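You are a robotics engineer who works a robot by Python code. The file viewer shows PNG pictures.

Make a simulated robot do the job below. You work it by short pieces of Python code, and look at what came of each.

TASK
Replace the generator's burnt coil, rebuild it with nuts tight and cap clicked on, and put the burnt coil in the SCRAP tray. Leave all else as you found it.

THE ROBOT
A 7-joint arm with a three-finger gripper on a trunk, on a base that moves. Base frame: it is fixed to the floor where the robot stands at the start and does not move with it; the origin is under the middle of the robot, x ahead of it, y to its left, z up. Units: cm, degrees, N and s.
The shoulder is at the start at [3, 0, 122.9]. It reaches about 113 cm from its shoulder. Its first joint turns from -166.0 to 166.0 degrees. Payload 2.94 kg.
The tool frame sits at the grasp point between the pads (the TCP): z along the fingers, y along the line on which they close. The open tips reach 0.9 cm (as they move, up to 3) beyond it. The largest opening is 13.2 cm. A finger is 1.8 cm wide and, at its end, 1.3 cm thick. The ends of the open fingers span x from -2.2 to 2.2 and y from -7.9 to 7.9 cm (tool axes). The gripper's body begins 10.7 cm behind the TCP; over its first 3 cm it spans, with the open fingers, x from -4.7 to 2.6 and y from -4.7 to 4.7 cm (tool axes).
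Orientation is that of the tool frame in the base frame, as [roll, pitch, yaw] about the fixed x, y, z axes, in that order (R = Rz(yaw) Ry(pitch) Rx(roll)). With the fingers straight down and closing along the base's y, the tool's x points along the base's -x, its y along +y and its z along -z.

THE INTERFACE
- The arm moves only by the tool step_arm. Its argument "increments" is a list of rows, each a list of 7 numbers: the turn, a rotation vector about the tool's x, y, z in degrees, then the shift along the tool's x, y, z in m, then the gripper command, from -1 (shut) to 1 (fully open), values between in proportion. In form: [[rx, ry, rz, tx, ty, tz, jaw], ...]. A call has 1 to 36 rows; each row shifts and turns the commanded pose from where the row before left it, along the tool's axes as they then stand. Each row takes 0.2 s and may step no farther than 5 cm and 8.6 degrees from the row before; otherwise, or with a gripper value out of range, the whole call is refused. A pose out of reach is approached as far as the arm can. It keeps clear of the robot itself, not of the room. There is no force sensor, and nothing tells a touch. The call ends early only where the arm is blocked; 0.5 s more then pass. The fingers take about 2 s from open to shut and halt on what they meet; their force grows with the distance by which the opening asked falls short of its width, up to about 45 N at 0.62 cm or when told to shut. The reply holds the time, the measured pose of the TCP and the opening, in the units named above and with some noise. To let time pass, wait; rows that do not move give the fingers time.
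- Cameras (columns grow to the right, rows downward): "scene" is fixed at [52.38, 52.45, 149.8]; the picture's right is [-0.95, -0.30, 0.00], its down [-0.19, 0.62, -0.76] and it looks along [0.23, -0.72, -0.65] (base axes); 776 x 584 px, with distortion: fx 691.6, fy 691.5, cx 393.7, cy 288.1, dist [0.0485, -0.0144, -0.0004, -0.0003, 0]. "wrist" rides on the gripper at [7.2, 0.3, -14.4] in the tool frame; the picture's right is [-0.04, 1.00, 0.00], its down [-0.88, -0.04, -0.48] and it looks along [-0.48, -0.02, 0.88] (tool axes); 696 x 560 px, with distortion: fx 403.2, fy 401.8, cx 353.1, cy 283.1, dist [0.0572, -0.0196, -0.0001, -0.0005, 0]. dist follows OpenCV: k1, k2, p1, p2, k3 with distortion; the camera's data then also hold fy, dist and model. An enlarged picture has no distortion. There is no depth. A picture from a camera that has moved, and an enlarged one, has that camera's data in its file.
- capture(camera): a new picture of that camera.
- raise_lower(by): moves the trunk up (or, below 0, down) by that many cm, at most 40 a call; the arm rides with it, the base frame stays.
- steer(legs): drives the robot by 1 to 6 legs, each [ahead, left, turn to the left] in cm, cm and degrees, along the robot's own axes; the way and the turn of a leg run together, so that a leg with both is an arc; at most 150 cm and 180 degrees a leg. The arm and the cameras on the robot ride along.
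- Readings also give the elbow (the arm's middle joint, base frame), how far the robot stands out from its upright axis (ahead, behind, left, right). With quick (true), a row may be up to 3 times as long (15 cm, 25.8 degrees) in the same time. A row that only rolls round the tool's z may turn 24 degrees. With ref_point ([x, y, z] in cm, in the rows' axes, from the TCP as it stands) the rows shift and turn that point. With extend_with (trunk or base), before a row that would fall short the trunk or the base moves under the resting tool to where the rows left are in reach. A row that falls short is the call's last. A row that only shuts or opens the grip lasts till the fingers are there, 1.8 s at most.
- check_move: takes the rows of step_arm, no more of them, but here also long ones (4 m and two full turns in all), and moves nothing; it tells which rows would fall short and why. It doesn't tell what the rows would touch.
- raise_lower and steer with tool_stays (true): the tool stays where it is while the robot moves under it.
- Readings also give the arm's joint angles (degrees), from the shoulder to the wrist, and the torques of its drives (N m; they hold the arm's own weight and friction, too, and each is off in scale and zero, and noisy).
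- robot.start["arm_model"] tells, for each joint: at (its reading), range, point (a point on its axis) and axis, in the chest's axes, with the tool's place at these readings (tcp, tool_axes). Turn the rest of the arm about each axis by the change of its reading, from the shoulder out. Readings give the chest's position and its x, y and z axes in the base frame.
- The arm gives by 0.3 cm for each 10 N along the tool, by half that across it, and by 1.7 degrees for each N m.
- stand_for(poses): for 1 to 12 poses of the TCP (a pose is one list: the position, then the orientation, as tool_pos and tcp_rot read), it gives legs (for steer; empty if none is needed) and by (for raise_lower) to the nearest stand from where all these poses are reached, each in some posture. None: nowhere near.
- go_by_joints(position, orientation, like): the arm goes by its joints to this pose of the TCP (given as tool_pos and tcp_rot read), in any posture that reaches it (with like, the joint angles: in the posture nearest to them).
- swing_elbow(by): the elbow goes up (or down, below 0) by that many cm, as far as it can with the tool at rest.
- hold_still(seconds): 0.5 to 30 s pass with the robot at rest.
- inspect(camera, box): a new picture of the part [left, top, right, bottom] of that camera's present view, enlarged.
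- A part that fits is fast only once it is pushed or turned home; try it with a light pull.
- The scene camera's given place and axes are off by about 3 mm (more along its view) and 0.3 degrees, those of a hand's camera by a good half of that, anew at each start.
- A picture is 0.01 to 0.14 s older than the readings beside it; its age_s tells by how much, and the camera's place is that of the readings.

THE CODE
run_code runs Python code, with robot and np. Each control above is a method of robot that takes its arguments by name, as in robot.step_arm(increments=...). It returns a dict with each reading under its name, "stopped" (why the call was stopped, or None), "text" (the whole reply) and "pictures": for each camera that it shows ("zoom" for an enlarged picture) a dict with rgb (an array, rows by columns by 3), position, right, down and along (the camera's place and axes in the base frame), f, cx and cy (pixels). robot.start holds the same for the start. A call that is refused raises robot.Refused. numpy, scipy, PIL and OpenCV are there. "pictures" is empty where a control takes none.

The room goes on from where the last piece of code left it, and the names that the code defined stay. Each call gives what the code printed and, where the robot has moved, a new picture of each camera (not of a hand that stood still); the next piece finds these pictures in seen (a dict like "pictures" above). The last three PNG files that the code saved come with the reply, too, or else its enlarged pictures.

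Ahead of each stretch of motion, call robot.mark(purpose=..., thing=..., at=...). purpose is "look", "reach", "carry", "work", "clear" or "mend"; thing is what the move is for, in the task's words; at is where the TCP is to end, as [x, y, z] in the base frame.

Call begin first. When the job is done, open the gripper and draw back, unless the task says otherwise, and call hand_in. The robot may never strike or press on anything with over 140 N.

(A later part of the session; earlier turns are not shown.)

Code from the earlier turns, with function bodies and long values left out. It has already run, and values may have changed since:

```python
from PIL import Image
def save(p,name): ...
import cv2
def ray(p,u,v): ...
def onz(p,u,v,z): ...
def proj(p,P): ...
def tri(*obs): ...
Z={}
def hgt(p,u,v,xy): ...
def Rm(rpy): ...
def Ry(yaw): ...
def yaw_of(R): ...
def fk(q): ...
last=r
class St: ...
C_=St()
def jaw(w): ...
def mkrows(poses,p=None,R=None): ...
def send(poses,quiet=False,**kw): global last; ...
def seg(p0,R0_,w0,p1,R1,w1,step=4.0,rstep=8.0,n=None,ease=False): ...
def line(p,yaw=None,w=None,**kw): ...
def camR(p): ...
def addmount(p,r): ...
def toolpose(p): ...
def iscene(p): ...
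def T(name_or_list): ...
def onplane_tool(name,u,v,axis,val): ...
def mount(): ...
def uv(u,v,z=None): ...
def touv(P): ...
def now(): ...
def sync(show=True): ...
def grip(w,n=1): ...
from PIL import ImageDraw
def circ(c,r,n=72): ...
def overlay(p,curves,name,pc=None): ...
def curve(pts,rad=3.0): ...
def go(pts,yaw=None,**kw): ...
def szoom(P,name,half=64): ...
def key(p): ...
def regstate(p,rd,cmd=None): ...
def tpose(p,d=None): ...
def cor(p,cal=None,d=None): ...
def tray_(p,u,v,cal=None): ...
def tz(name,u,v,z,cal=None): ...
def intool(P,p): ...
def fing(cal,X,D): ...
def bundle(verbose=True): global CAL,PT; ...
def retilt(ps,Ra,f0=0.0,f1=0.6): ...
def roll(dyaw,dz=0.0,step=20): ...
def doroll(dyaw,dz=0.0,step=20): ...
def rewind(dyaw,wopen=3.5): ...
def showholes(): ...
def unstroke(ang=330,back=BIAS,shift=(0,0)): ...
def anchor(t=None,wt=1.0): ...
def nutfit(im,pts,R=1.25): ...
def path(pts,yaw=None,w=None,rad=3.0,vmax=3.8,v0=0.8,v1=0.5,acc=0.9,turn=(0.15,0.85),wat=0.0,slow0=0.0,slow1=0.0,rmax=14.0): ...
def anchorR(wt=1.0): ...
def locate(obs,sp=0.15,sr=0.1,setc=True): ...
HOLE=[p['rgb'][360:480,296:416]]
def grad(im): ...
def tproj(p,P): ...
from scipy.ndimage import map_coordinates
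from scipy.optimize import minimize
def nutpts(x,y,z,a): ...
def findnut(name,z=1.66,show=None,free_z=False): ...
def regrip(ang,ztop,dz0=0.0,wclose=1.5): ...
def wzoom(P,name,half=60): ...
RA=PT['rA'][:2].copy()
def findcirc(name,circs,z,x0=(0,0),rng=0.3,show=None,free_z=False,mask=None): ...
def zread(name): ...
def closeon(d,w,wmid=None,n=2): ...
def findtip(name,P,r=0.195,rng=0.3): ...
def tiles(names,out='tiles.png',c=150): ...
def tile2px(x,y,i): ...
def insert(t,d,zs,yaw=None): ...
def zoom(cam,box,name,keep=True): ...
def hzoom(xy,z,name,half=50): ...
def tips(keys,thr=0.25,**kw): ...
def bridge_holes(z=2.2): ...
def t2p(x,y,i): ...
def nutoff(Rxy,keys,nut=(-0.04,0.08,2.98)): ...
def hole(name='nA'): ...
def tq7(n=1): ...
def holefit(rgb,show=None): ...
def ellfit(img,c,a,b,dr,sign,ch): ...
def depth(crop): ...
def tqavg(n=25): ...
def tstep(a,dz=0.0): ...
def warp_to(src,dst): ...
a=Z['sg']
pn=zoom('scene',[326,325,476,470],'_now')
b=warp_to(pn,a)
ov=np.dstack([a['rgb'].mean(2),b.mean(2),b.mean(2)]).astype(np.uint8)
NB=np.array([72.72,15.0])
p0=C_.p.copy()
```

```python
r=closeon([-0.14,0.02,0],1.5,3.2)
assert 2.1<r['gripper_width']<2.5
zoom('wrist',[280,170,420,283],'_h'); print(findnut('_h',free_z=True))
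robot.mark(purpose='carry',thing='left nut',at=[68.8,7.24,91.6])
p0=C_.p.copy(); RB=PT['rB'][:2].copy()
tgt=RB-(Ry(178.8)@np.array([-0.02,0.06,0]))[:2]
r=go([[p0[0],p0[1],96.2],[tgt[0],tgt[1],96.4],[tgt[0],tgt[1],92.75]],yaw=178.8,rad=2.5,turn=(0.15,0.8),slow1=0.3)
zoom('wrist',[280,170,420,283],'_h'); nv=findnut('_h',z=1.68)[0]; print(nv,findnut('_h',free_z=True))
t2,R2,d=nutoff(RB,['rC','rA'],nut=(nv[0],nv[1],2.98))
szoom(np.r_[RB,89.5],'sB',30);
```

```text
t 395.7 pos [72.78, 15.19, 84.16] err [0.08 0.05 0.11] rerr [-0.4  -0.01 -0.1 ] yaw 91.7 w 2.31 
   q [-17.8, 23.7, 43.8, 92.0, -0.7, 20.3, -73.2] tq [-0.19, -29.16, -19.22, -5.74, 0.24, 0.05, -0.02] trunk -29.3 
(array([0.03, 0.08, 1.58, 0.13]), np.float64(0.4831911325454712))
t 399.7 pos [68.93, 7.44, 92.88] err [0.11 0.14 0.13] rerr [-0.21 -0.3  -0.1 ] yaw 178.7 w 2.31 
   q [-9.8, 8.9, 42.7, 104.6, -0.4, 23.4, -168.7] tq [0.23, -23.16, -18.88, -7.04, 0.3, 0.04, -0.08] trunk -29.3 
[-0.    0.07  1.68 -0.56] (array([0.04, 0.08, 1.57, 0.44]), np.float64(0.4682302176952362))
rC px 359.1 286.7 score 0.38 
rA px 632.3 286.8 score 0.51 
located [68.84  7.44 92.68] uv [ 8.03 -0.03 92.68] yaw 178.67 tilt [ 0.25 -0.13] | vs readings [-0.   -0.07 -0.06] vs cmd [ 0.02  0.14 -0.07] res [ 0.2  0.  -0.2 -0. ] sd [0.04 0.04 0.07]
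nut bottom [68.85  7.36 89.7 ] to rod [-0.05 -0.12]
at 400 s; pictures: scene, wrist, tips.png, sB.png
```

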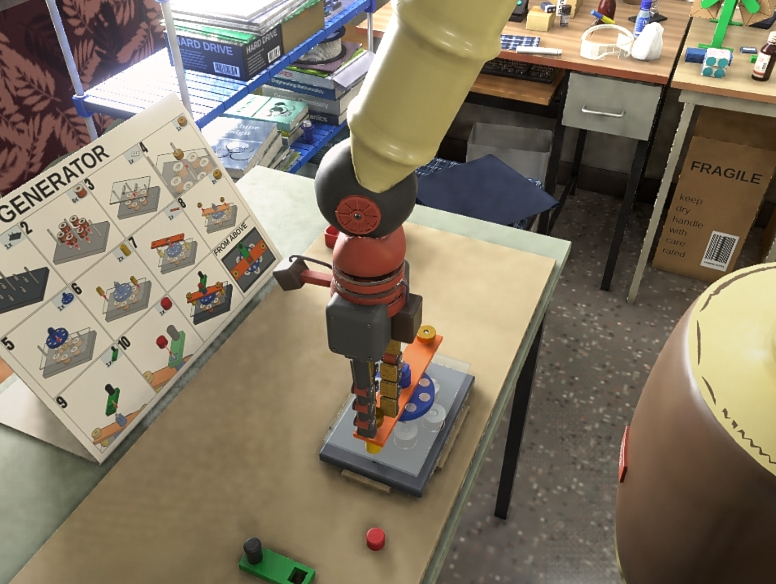

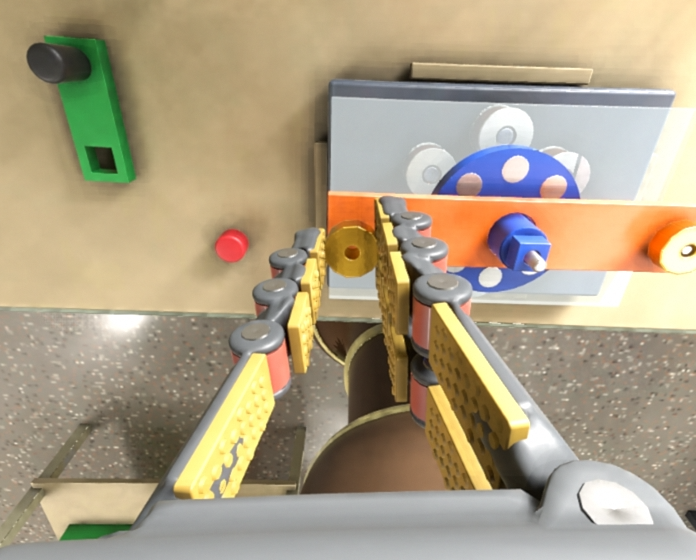

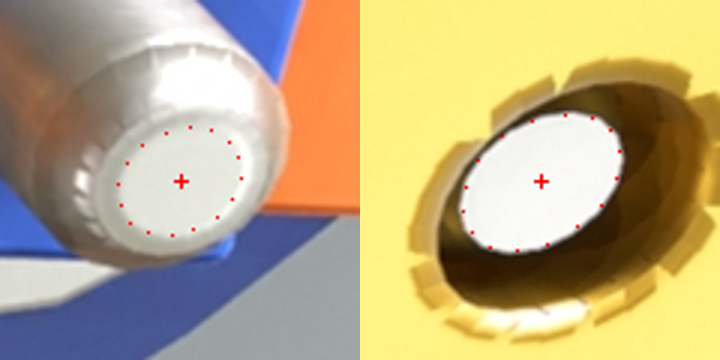

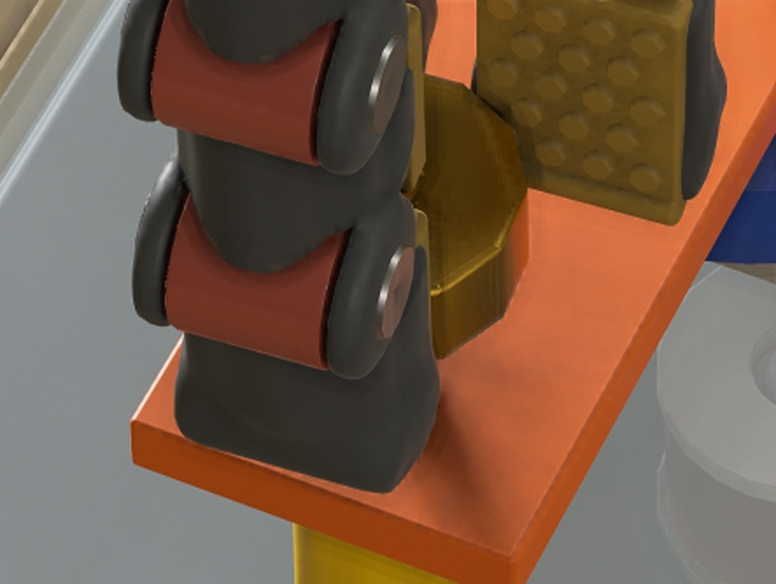

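```python
p1=C_.p+np.r_[-0.04,-0.08,-0.08]
r=send([(p1,C_.R,C_.w),(p1+[0,0,-0.17],C_.R,C_.w),(p1+[0,0,-0.42],C_.R,C_.w)])
t2,R2,d=nutoff(RB,['rC','rA'],nut=(0.02,0.075,2.95))
p=zoom('wrist',[280,170,420,283],'nB')
```

```text
t 400.6 pos [68.81, 7.42, 92.3] err [0.03 0.2  0.05] rerr [-0.2 -0.2 -0.1] yaw 178.7 w 2.31 
   q [-9.7, 9.4, 43.0, 104.4, -0.4, 22.9, -168.8] tq [0.12, -24.5, -18.45, -6.06, 0.25, -0.07, -0.01] trunk -29.3 
rC px 353.5 284.4 score 0.39 
rA px 661.5 284.9 score 0.53 
located [68.81  7.32 92.2 ] uv [ 7.91 -0.04 92.2 ] yaw 178.66 tilt [ 0.2  -0.17] | vs readings [-0.02 -0.13 -0.05] vs cmd [ 0.03  0.11 -0.05] res [ 0.3  0.1 -0.2 -0.1] sd [0.04 0.04 0.06]
nut bottom [68.84  7.24 89.25] to rod [-0.04 -0.  ]
at 401 s; pictures: scene, wrist, tips.png, nB.png
```

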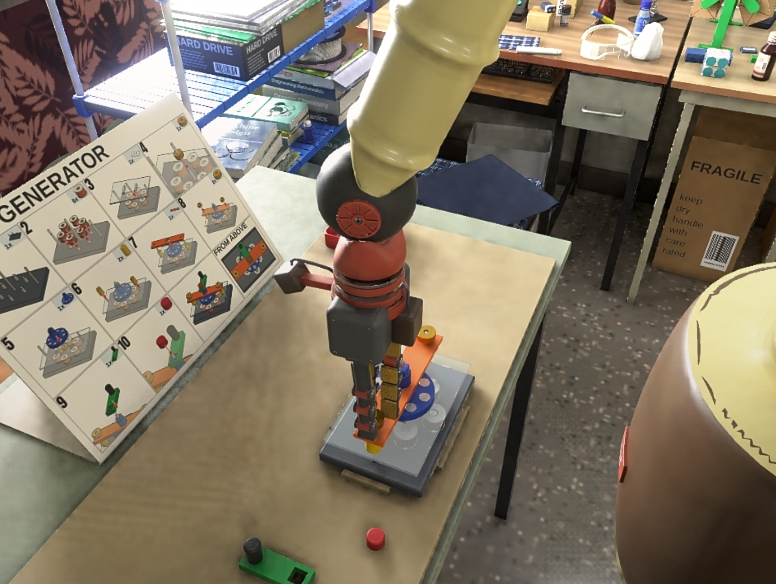

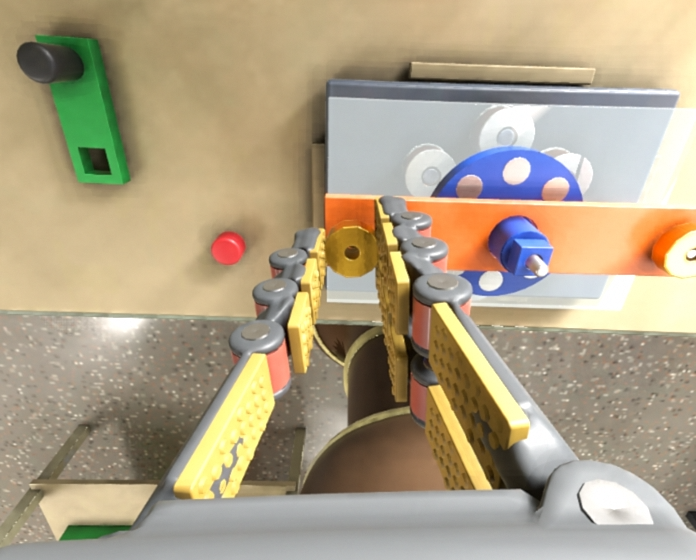

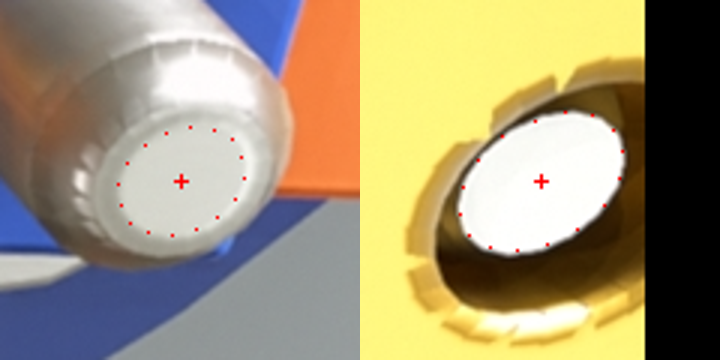

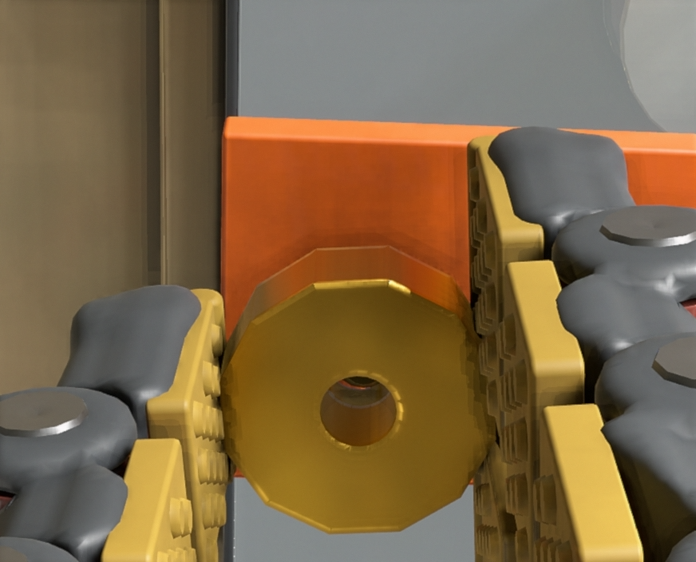

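```python
r=send([(np.r_[C_.p[:2],z],C_.R,C_.w) for z in (92.0,91.75,91.58,91.52)])
p=hole(); 
try: print('depth',depth(HOLE[-1])[2])
except Exception as e: print(e)
assert r['tool_pos'][2]<91.85
robot.mark(purpose='work',thing='left nut',at=[68.8,7.24,91.5])
r=doroll(-330,-0.06,23.6)
hole(); showholes(); print('depth',depth(HOLE[-1])[2])
print(findnut('_h',free_z=True))
```

```text
t 401.7 pos [68.79, 7.37, 91.72] err [0.01 0.15 0.2 ] rerr [-0.2 -0.2 -0.1] yaw 178.7 w 2.31 
   q [-9.7, 10.1, 43.3, 104.1, -0.5, 22.2, -168.6] tq [-1.31, -21.82, -16.95, -6.11, 0.67, -0.36, -0.12] trunk -29.3 
attempt to get argmax of an empty sequence
t 405.0 pos [68.83, 7.31, 91.49] err [0.05 0.09 0.03] rerr [-0.14  0.04  0.1 ] yaw -151.1 w 2.31 
   q [-9.7, 10.0, 43.6, 103.9, -0.3, 22.3, 161.1] tq [-1.77, -25.45, -18.86, -6.09, 0.58, -0.28, -0.05] trunk -29.3 
depth [ 0.18 21.28]
(array([-0.02,  0.08,  1.62,  1.15]), np.float64(0.4843507409095764))
at 405 s; pictures: scene, wrist, cmp.png
```

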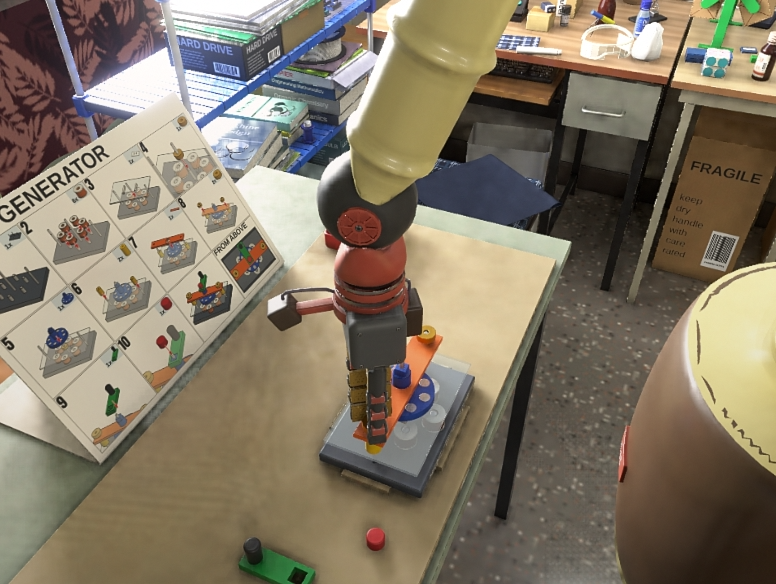

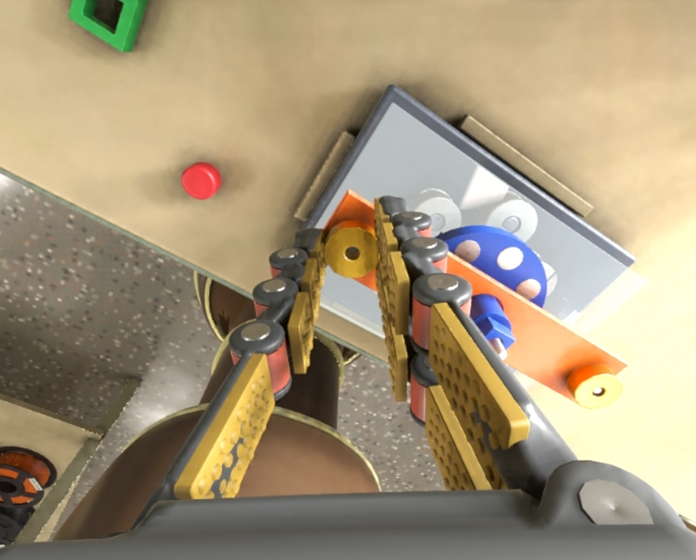

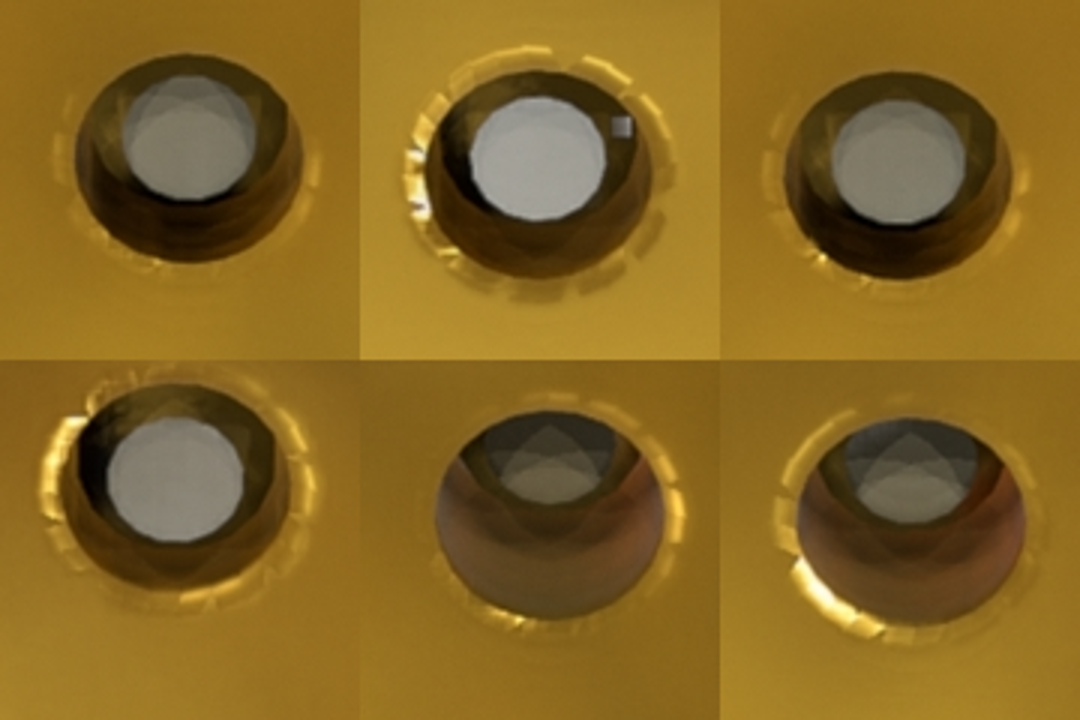

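```python
for k,zt in enumerate([89.88,89.79,89.70]):
    robot.mark(purpose='work',thing='left nut',at=[68.8,7.24,zt+1.58])
    regrip(330,zt,dz0=0.08 if k==0 else 0.0)
    assert 2.15<last['gripper_width']<2.45
    o=tstep(-330,-0.12)
    hole()
    assert abs(o[0])<1.0 and abs(o[2])<5
showholes()
```

```text
regrip: nut in tool [ 0.03  0.12  1.64 -0.35] zr 1.60 zf 1.67 score 0.49
yaw -151.2 lag -0.20 tq7 -0.10 w 2.32 nut [-0.02  0.04  1.73 -0.54] depth [ 0.17 16.11] pos [68.84, 7.28, 91.54] tq [-1.67, -22.85, -17.77, -6.36, 0.67, -0.32, -0.1]
  regrip: nut in tool [ 0.    0.08  1.64 -0.43] zr 1.62 zf 1.67 score 0.49
yaw -151.2 lag -0.30 tq7 -0.03 w 2.33 nut [-0.1   0.04  1.66  0.23] depth [ 0.19 12.14] pos [68.69, 7.3, 91.48] tq [-1.3, -22.05, -17.14, -4.5, 0.45, 0.75, -0.03]
  regrip: nut in tool [-0.01  0.03  1.56 -0.56] zr 1.54 zf 1.58 score 0.49
yaw -151.2 lag 0.60 tq7 0.25 w 2.33 nut [-0.21  0.    1.66  4.59] depth [0.63 8.75] pos [68.91, 7.39, 91.29] tq [-0.9, -23.39, -16.98, -4.36, 1.17, 0.71, 0.25]
at 433 s; pictures: scene, wrist, no.png, cmp.png
```

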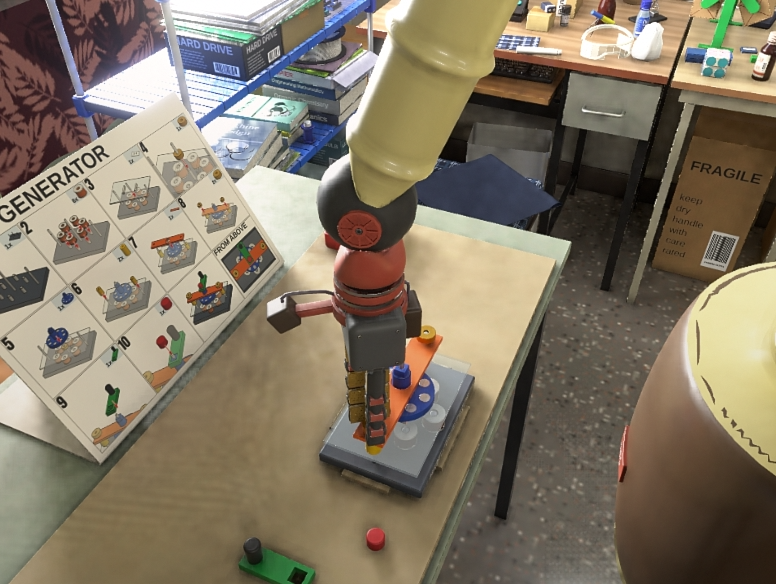

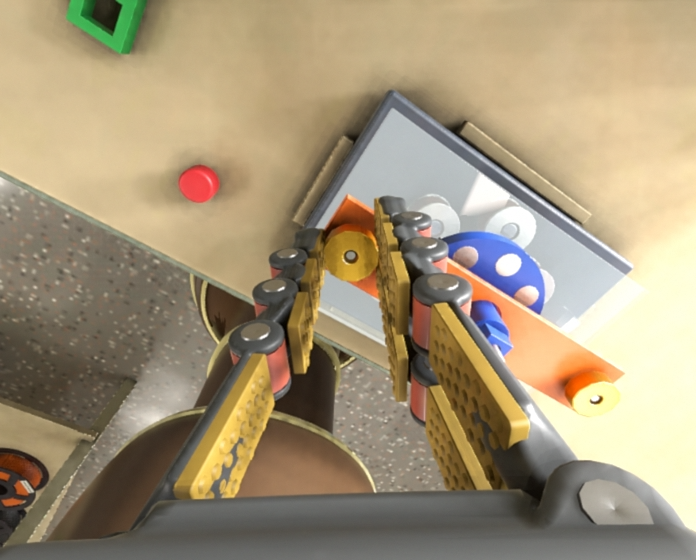

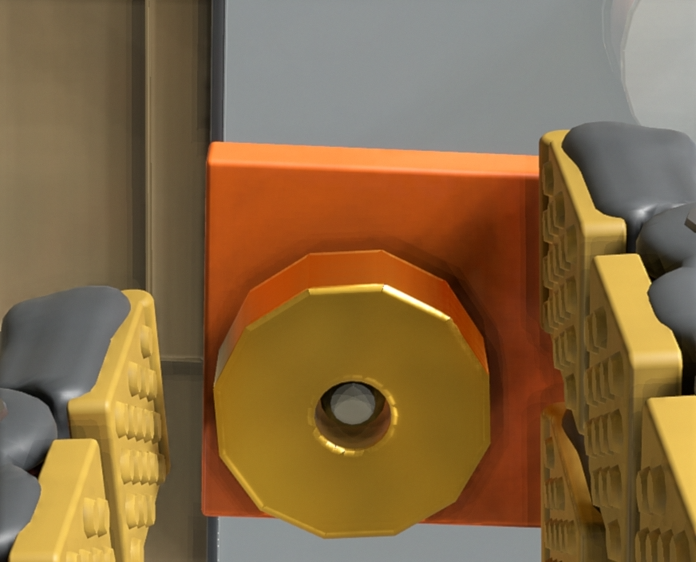

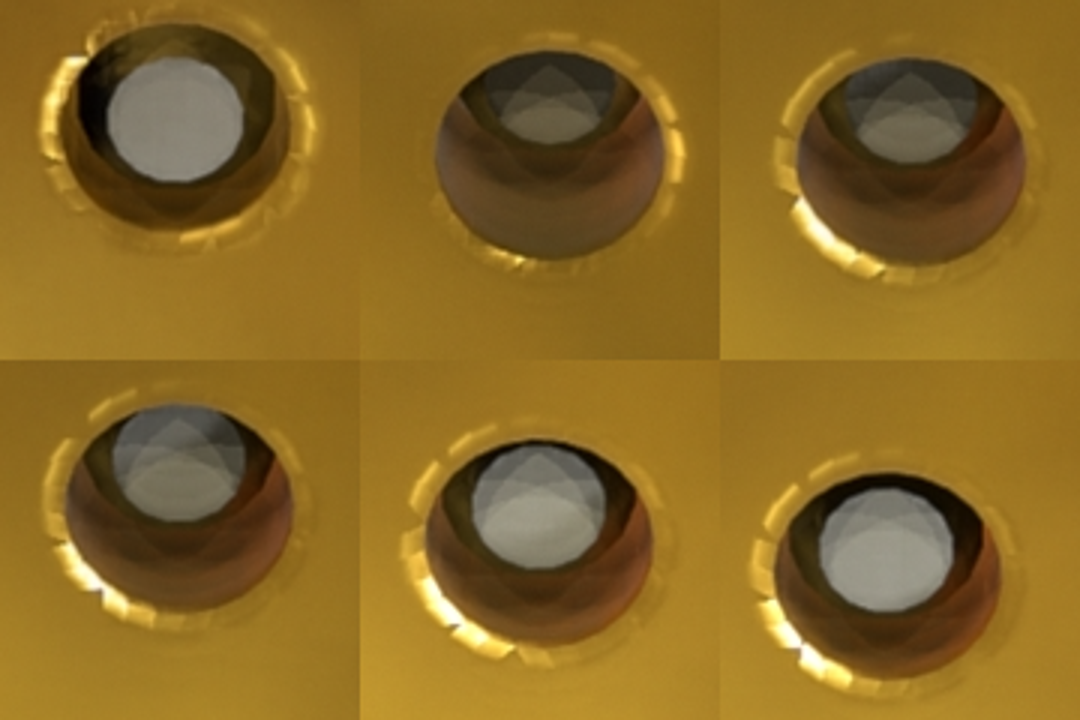

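```python
from scipy import ndimage as ni
def nutdepth(name,xy,ztop=89.55,show=False,rng=0.35):
    p=Z[name]
    try: q=cor(p)
    except Exception: q=p
    a=p['rgb'].astype(float); B=ni.gaussian_filter(a[...,2],0.6); Rr=ni.gaussian_filter(a[...,0],0.6)
    th=np.radians(np.arange(0,360,6)); e=np.c_[np.cos(th),np.sin(th),0*th]
    def pr(P): return np.array([proj(q,x) for x in P]) if False else projm(q,P)
    sc_=q['f']/np.linalg.norm(np.r_[xy,ztop]-q['position']); dr=1.2/sc_
    def edge(ch,c,r,sg,cap):
        P1=pr(c+e*(r+dr)); P0=pr(c+e*(r-dr))
        return np.minimum(sg*(map_coordinates(ch,P1.T[::-1],order=1)-map_coordinates(ch,P0.T[::-1],order=1)),cap).mean()
    g=np.arange(-rng,rng+.001,0.02)
    s,dx,dy=max((edge(B,np.r_[xy+[dx,dy],ztop-0.12],0.197,-1,40),dx,dy) for dx in g for dy in g)
    f=lambda v:-edge(B,np.r_[v,ztop-0.12],0.197,-1,200)
    x0=xy+[dx,dy]; tip=minimize(f,x0,method='Nelder-Mead',options=dict(initial_simplex=np.r_[[x0],x0+0.01*np.eye(2)],xatol=1e-4,fatol=1e-4)).x
    ds=np.arange(-0.02,0.3,0.002); v=[edge(Rr,np.r_[tip,ztop-0.12+d],0.335,1,60) for d in ds]
    d=ds[int(np.argmax(v))]
    im=Image.fromarray(p['rgb']).copy(); c=pr(np.r_[tip,ztop][None])[0]; h=int(0.6*sc_)
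    box=(int(c[0])-h,int(c[1])-h,int(c[0])+h,int(c[1])+h); k=300/(2*h); im=im.crop(box).resize((300,300),Image.BICUBIC); D=ImageDraw.Draw(im)
    for u,w in np.r_[pr(np.r_[tip,ztop-0.12]+e[::3]*0.197),pr(np.r_[tip,ztop-0.12+d]+e[::3]*0.335)]:
        u=(u+0.5-box[0])*k; w=(w+0.5-box[1])*k; D.ellipse([u-1,w-1,u+1,w+1],fill=(255,0,0))
    D.text((4,4),'%s %.3f'%(name,d),fill=(0,0,255))
    return d,tip,np.array(im),sc_
def projm(q,P):
    d=P-q['position']; z=d@np.array(q['along']); return np.c_[q['cx']+q['f']*(d@np.array(q['right']))/z,q['cy']+q['f']*(d@np.array(q['down']))/z]
wzoom(PT['rA'],'_Anow',58); zoom('wrist',[280,170,420,283],'_Bnow')
ims=[]
for name in ['w3l','w3r','w4l','w4r','w5','w6','w6l','n0','n1','_Anow','_Bnow']:
    p=Z[name]
    for lab,xy in (('A',RA),('B',RB)):
        try: q=cor(p)
        except Exception: q=p
        u=projm(q,np.r_[xy,89.5][None])[0]
        if 30<u[0]<p['rgb'].shape[1]-30 and 30<u[1]<p['rgb'].shape[0]-30:
            d,tip,im,s=nutdepth(name,np.array(xy)); print(name,lab,'depth %.3f'%d,tip,'px/cm %.0f'%s); ims.append(im)
ims+= [np.zeros_like(ims[0])]*(-len(ims)%4)
Image.fromarray(np.vstack([np.hstack(ims[i:i+4]) for i in range(0,len(ims),4)])).save('cmp2.png')
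```

```text
w3l A depth 0.112 [67.15 -8.26] px/cm 109
w3r B depth 0.136 [68.85  7.16] px/cm 110
w4l A depth 0.120 [67.15 -8.27] px/cm 96
w4r B depth 0.134 [68.85  7.17] px/cm 97
w5 B depth 0.136 [68.85  7.19] px/cm 102
w6 A depth 0.112 [67.16 -8.26] px/cm 102
n0 B depth 0.138 [68.82  7.2 ] px/cm 114
n1 A depth 0.122 [67.13 -8.31] px/cm 114
_Anow A depth 0.108 [66.97 -8.2 ] px/cm 94
_Bnow B depth 0.174 [68.71  7.24] px/cm 113
at 433 s; pictures: cmp2.png
```

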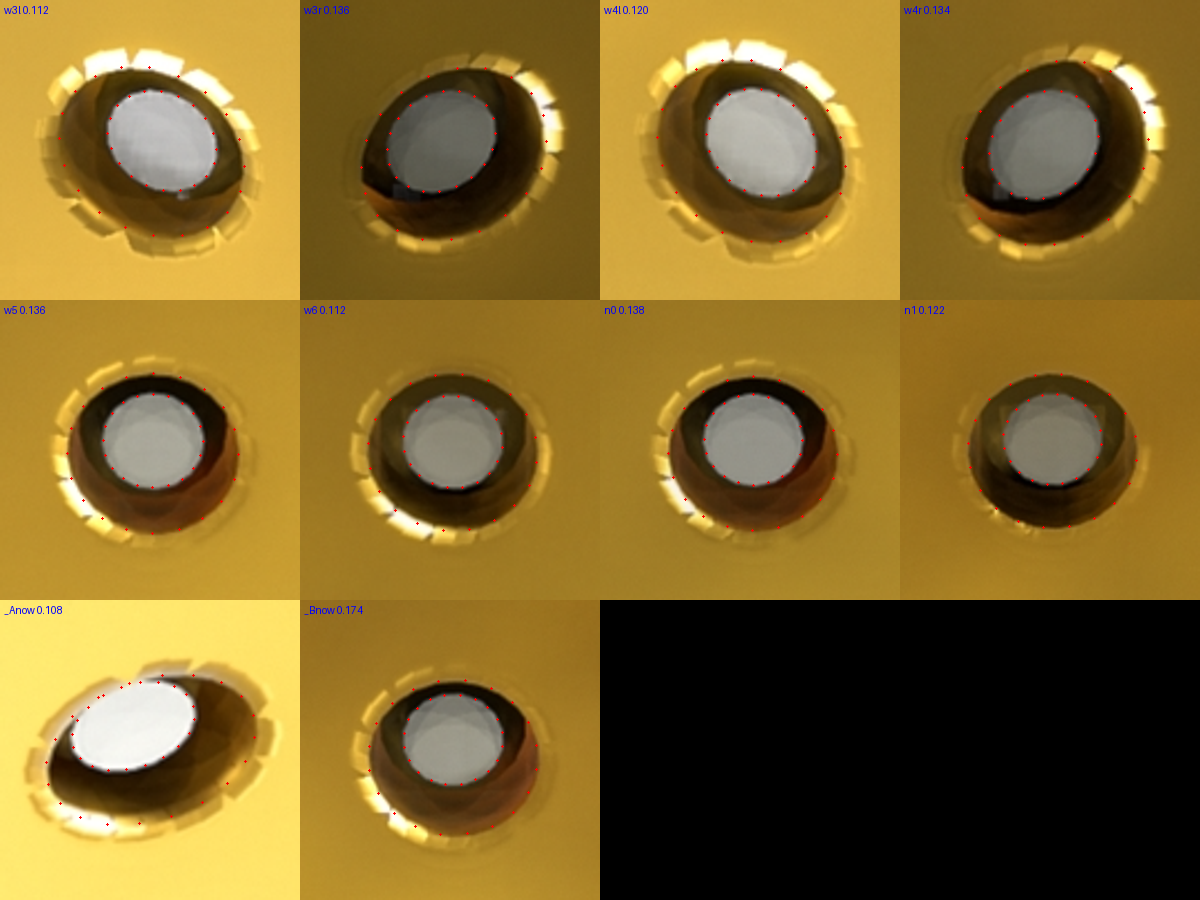

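```python
robot.mark(purpose='mend',thing='left nut',at=[68.8,7.24,91.3])
o=tstep(35,0.02)
r=grip(3.8,2)
zoom('wrist',[280,170,420,283],'nB'); vB=findnut('nB',free_z=True); print(vB, 'depth',nutdepth('nB',RB)[0])
yB=C_.yaw
obs=tips(['rC','rA'],thr=0.2)
pn=zoom('scene',[326,325,476,470],'_now'); a=Z['sg']; b=warp_to(pn,a)
ov=np.dstack([a['rgb'].mean(2),b.mean(2),b.mean(2)]).astype(np.uint8)
Image.fromarray(ov).resize((1552,1168),Image.BICUBIC).save('ov.png')
```

```text
yaw -116.2 lag -0.20 tq7 -0.32 w 2.33 nut [-0.06  0.06  1.72  8.96] depth [0.26 9.19] pos [68.79, 7.29, 91.25] tq [-2.04, -24.12, -19.14, -7.02, 0.39, -0.23, -0.32]
t 435.5 pos [68.86, 7.42, 91.49] err [0.08 0.2  0.21] rerr [-0.04 -0.09 -0.1 ] yaw -116.3 w 3.79 
   q [-9.6, 10.6, 43.3, 104.0, -0.2, 21.9, 125.9] tq [-0.11, -23.53, -18.55, -5.99, 0.39, -0.05, 0.01] trunk -29.3 
(array([-0.14,  0.03,  1.68,  9.19]), np.float64(0.49531298875808716)) depth 0.19999999999999982
rC px 338.6 287.0 score 0.40 
rA px 347.1 288.2 score 0.28
at 436 s; pictures: scene, wrist, nB.png, tips.png, ov.png
```

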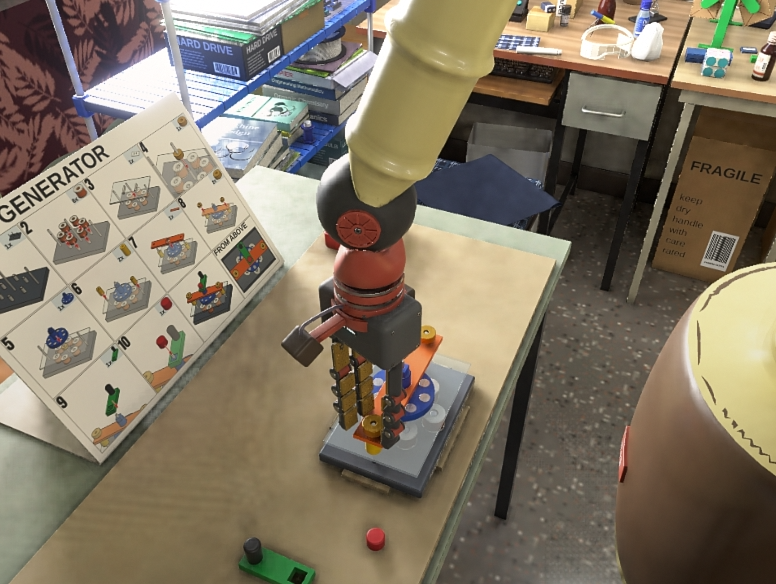

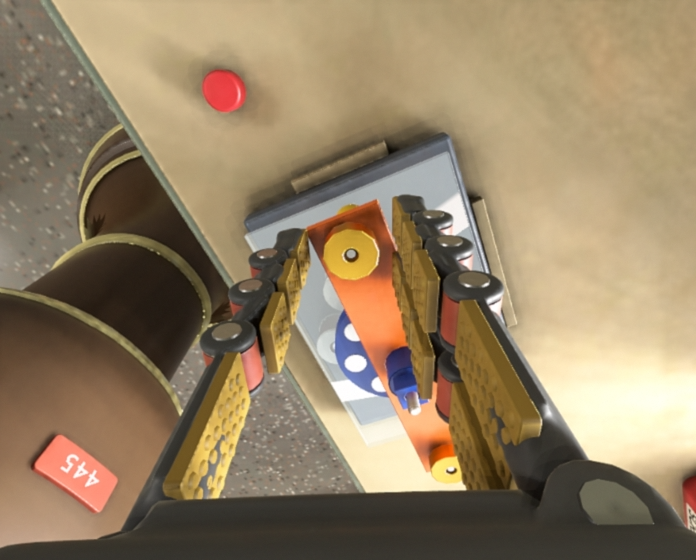

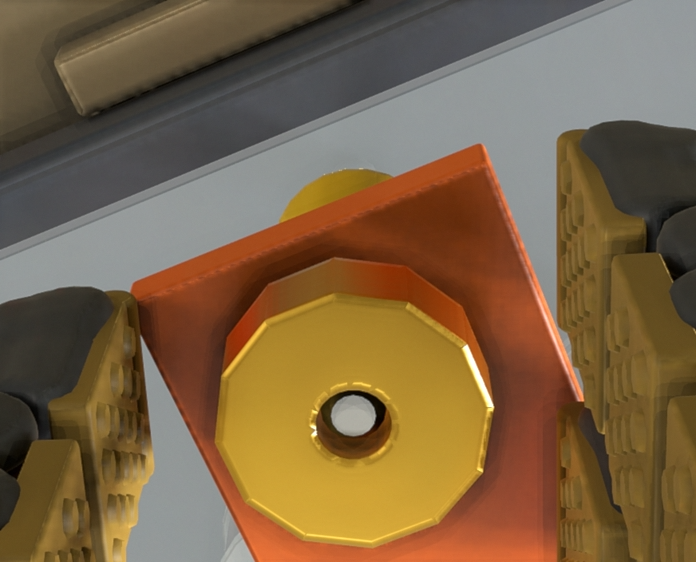

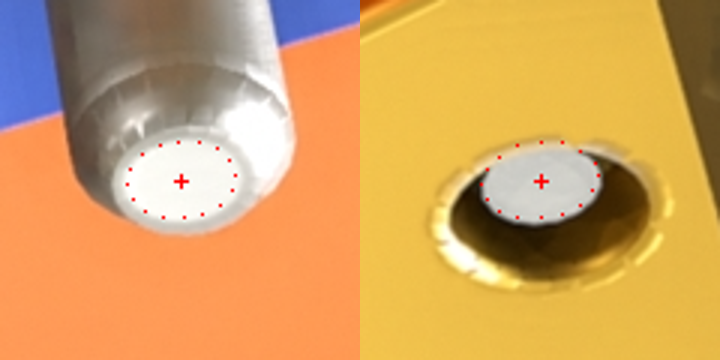

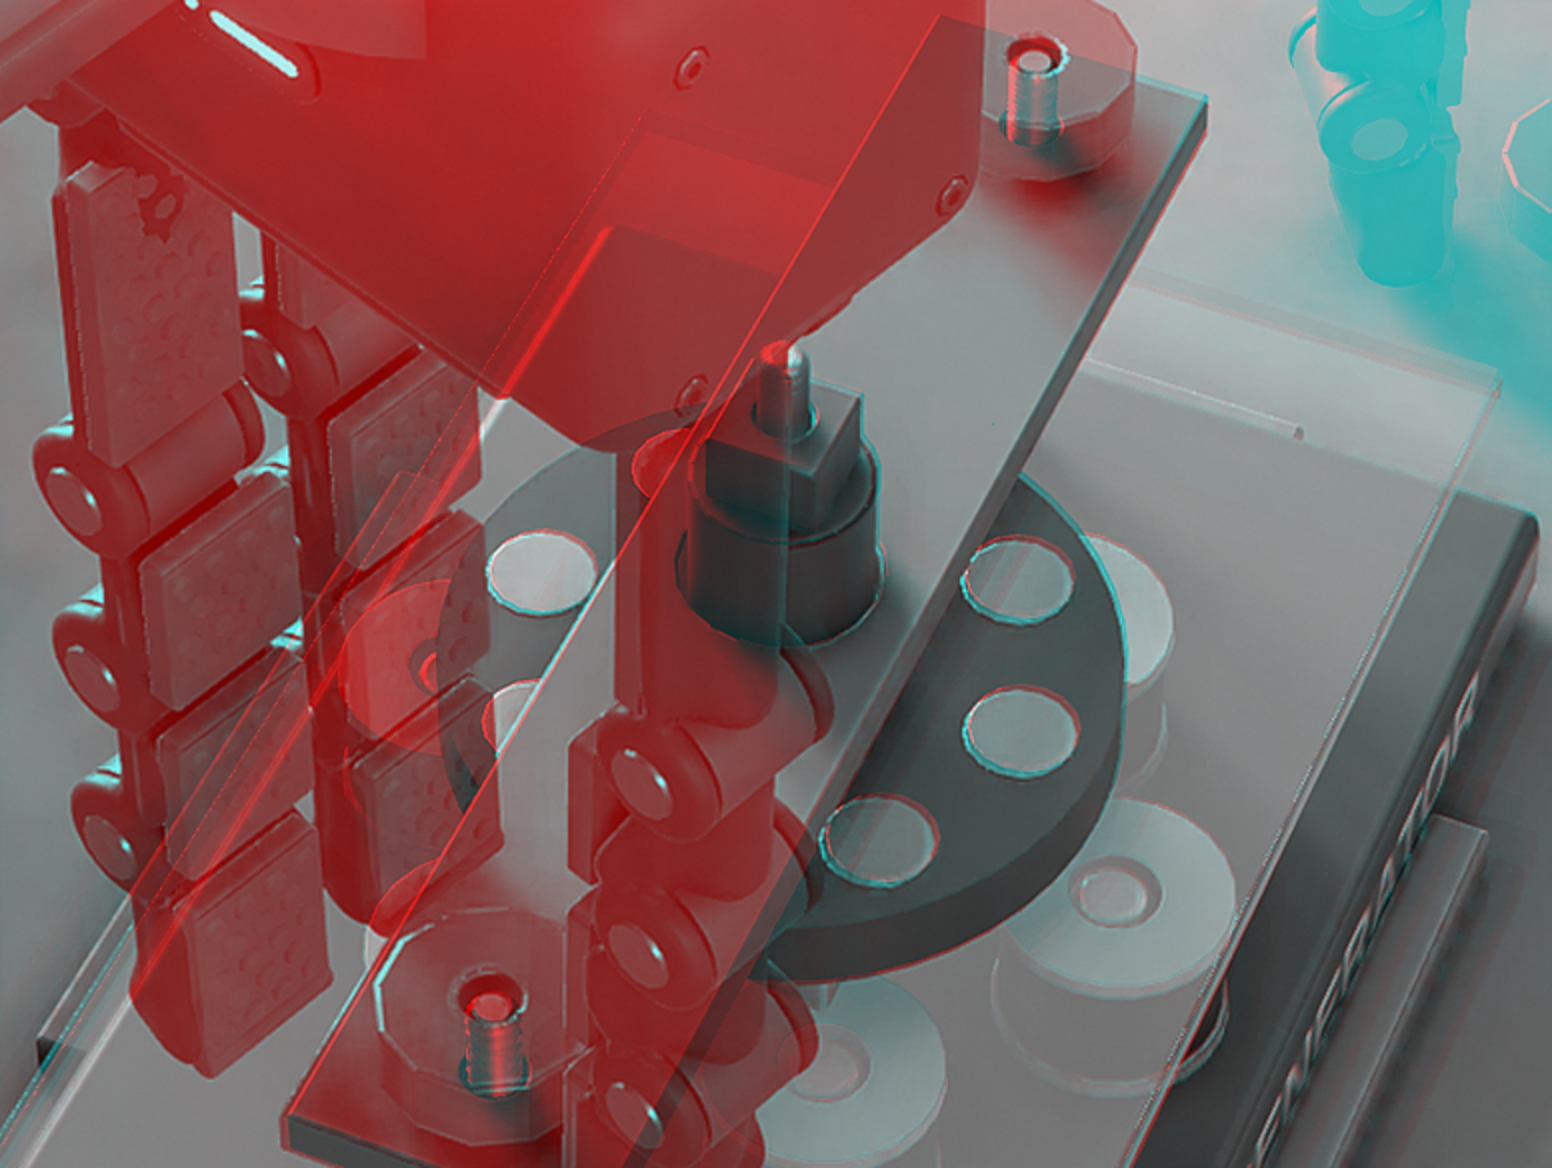

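```python
pn=szoom(np.r_[RB,88.3],'sBn',40)
for k in ['s5','g2','s7']:
    b=warp_to(Z[k],pn); save_=Image.fromarray(np.hstack([b,pn['rgb']])); 
    if k in('s5',): save_.save('cmp_%s.png'%k)
b=warp_to(Z['sg'],pn); Image.fromarray(np.hstack([b,pn['rgb']])).save('cmp_sg.png')
```

```text
at 436 s; pictures: sBn.png, cmp_s5.png, cmp_sg.png
```

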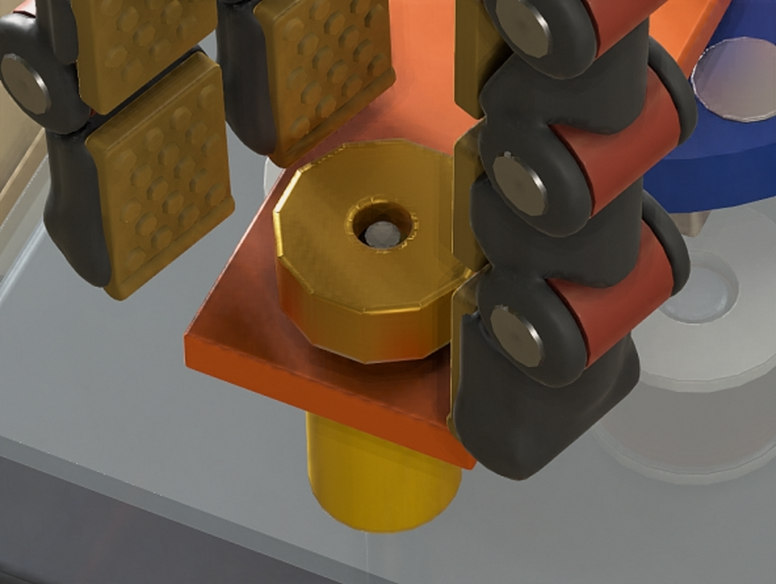

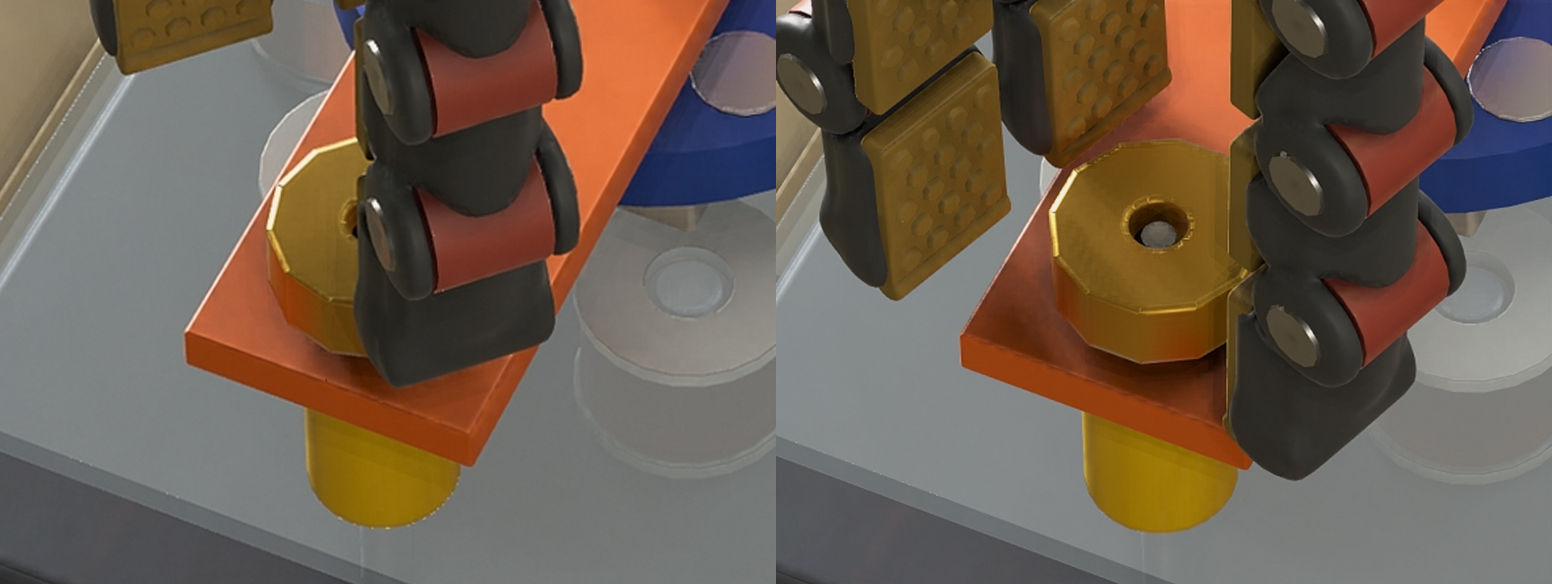

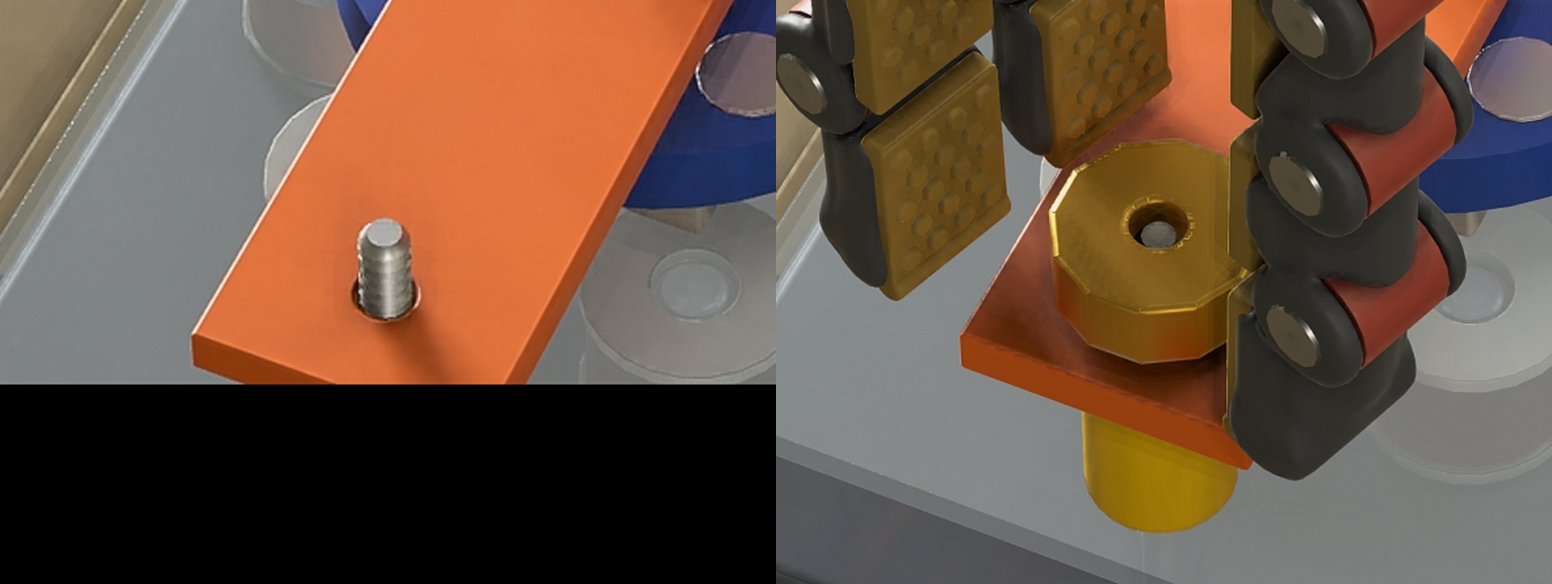

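```python
t,R=locate(obs,setc=False)
anchor()
robot.mark(purpose='reach',thing='right nut',at=[67.15,-8.22,91.25])
p0=C_.p.copy(); tA=np.array([67.13,-8.2])
r=go([[p0[0],p0[1],97.0],[tA[0],tA[1],97.0],[tA[0],tA[1],91.25]],yaw=99.8,rad=3.5,turn=(0.05,0.9),rmax=8.4,slow1=0.5)
zoom('wrist',[280,170,420,283],'nA'); vA=findnut('nA',free_z=True); print(vA,'depth',nutdepth('nA',RA)[0])
wzoom(np.r_[RB,88.5],'sideB',30);
```

```text
located [68.85  7.33 91.29] uv [ 7.92 -0.01 91.29] yaw -116.32 tilt [ 0.05 -0.  ] | vs readings [ 0.08 -0.1  -0.05] vs cmd [0.07 0.11 0.01] res [ 0.5  0.2 -0.4 -0.2] sd [0.03 0.09 0.08]
anchor [-0.01  0.21  0.06] -> [68.77  7.43 91.34]
t 442.0 pos [67.12, -8.25, 91.08] err [-0.01 -0.05 -0.17] rerr [ 0.13 -0.18 -0.1 ] yaw 99.7 w 3.79 
   q [11.3, 9.2, 44.0, 106.0, 0.7, 20.5, -111.7] tq [-0.24, -22.91, -17.98, -6.2, 0.27, -0.04, -0.01] trunk -29.3 
(array([-0.1 , -0.07,  1.63,  0.37]), np.float64(0.4896426498889923)) depth 0.0959999999999999
at 442 s; pictures: scene, wrist, nA.png, sideB.png
```

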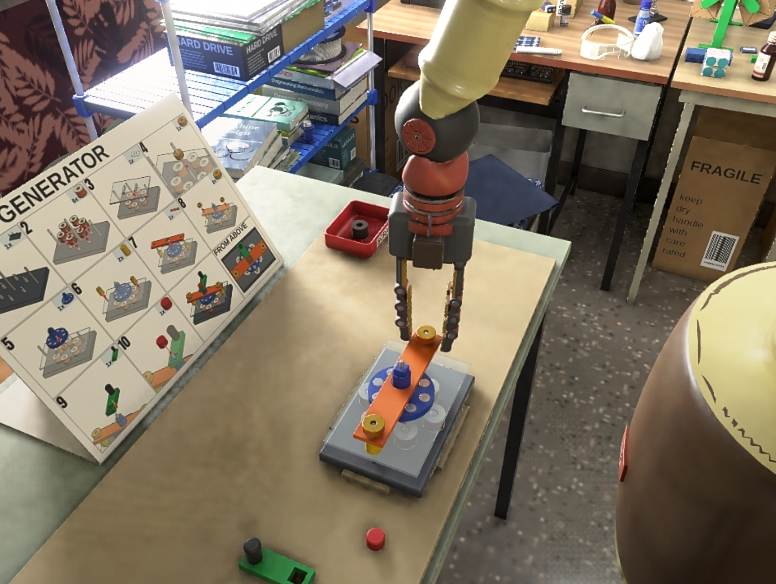

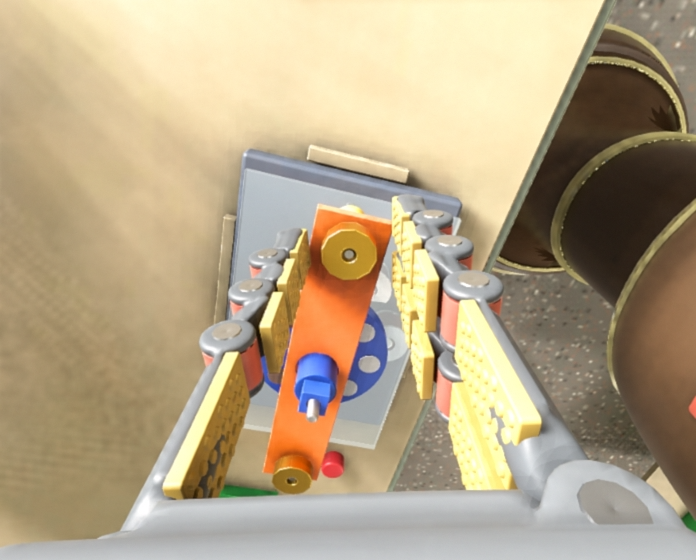

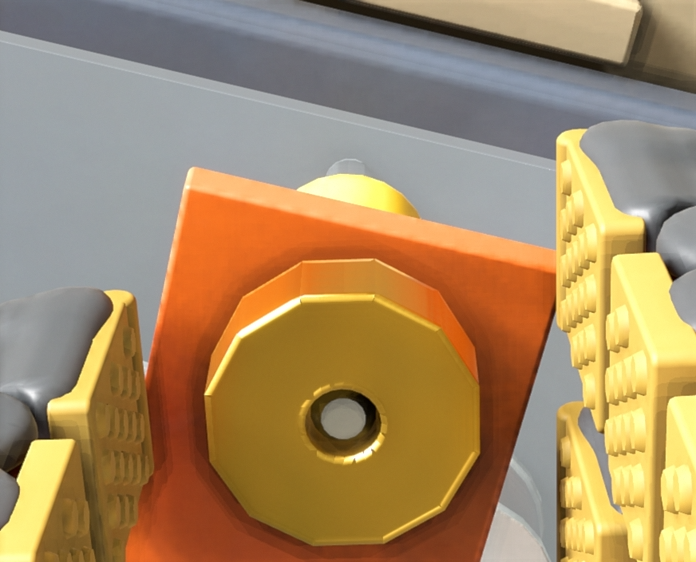

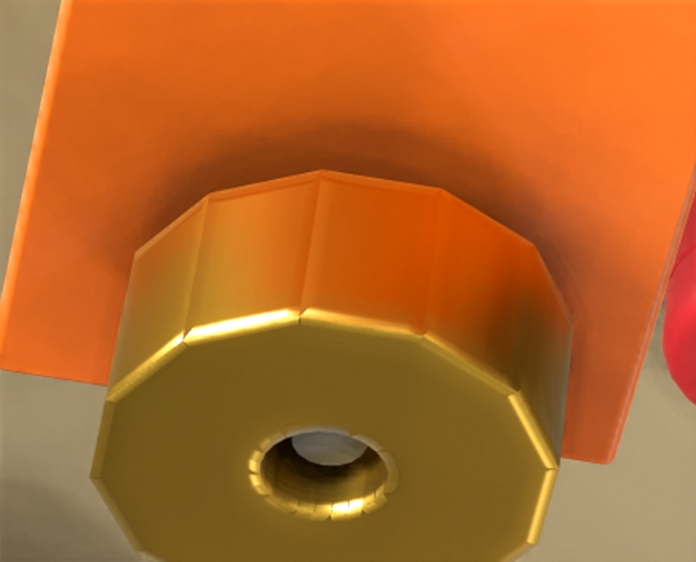

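```python
wzoom(np.r_[RB,88.8],'sideB2',42)
szoom(np.r_[RB,88.6],'sB2',36); szoom(np.r_[RA,88.8],'sA2',32);
```

```text
at 442 s; pictures: sideB2.png, sB2.png, sA2.png
```

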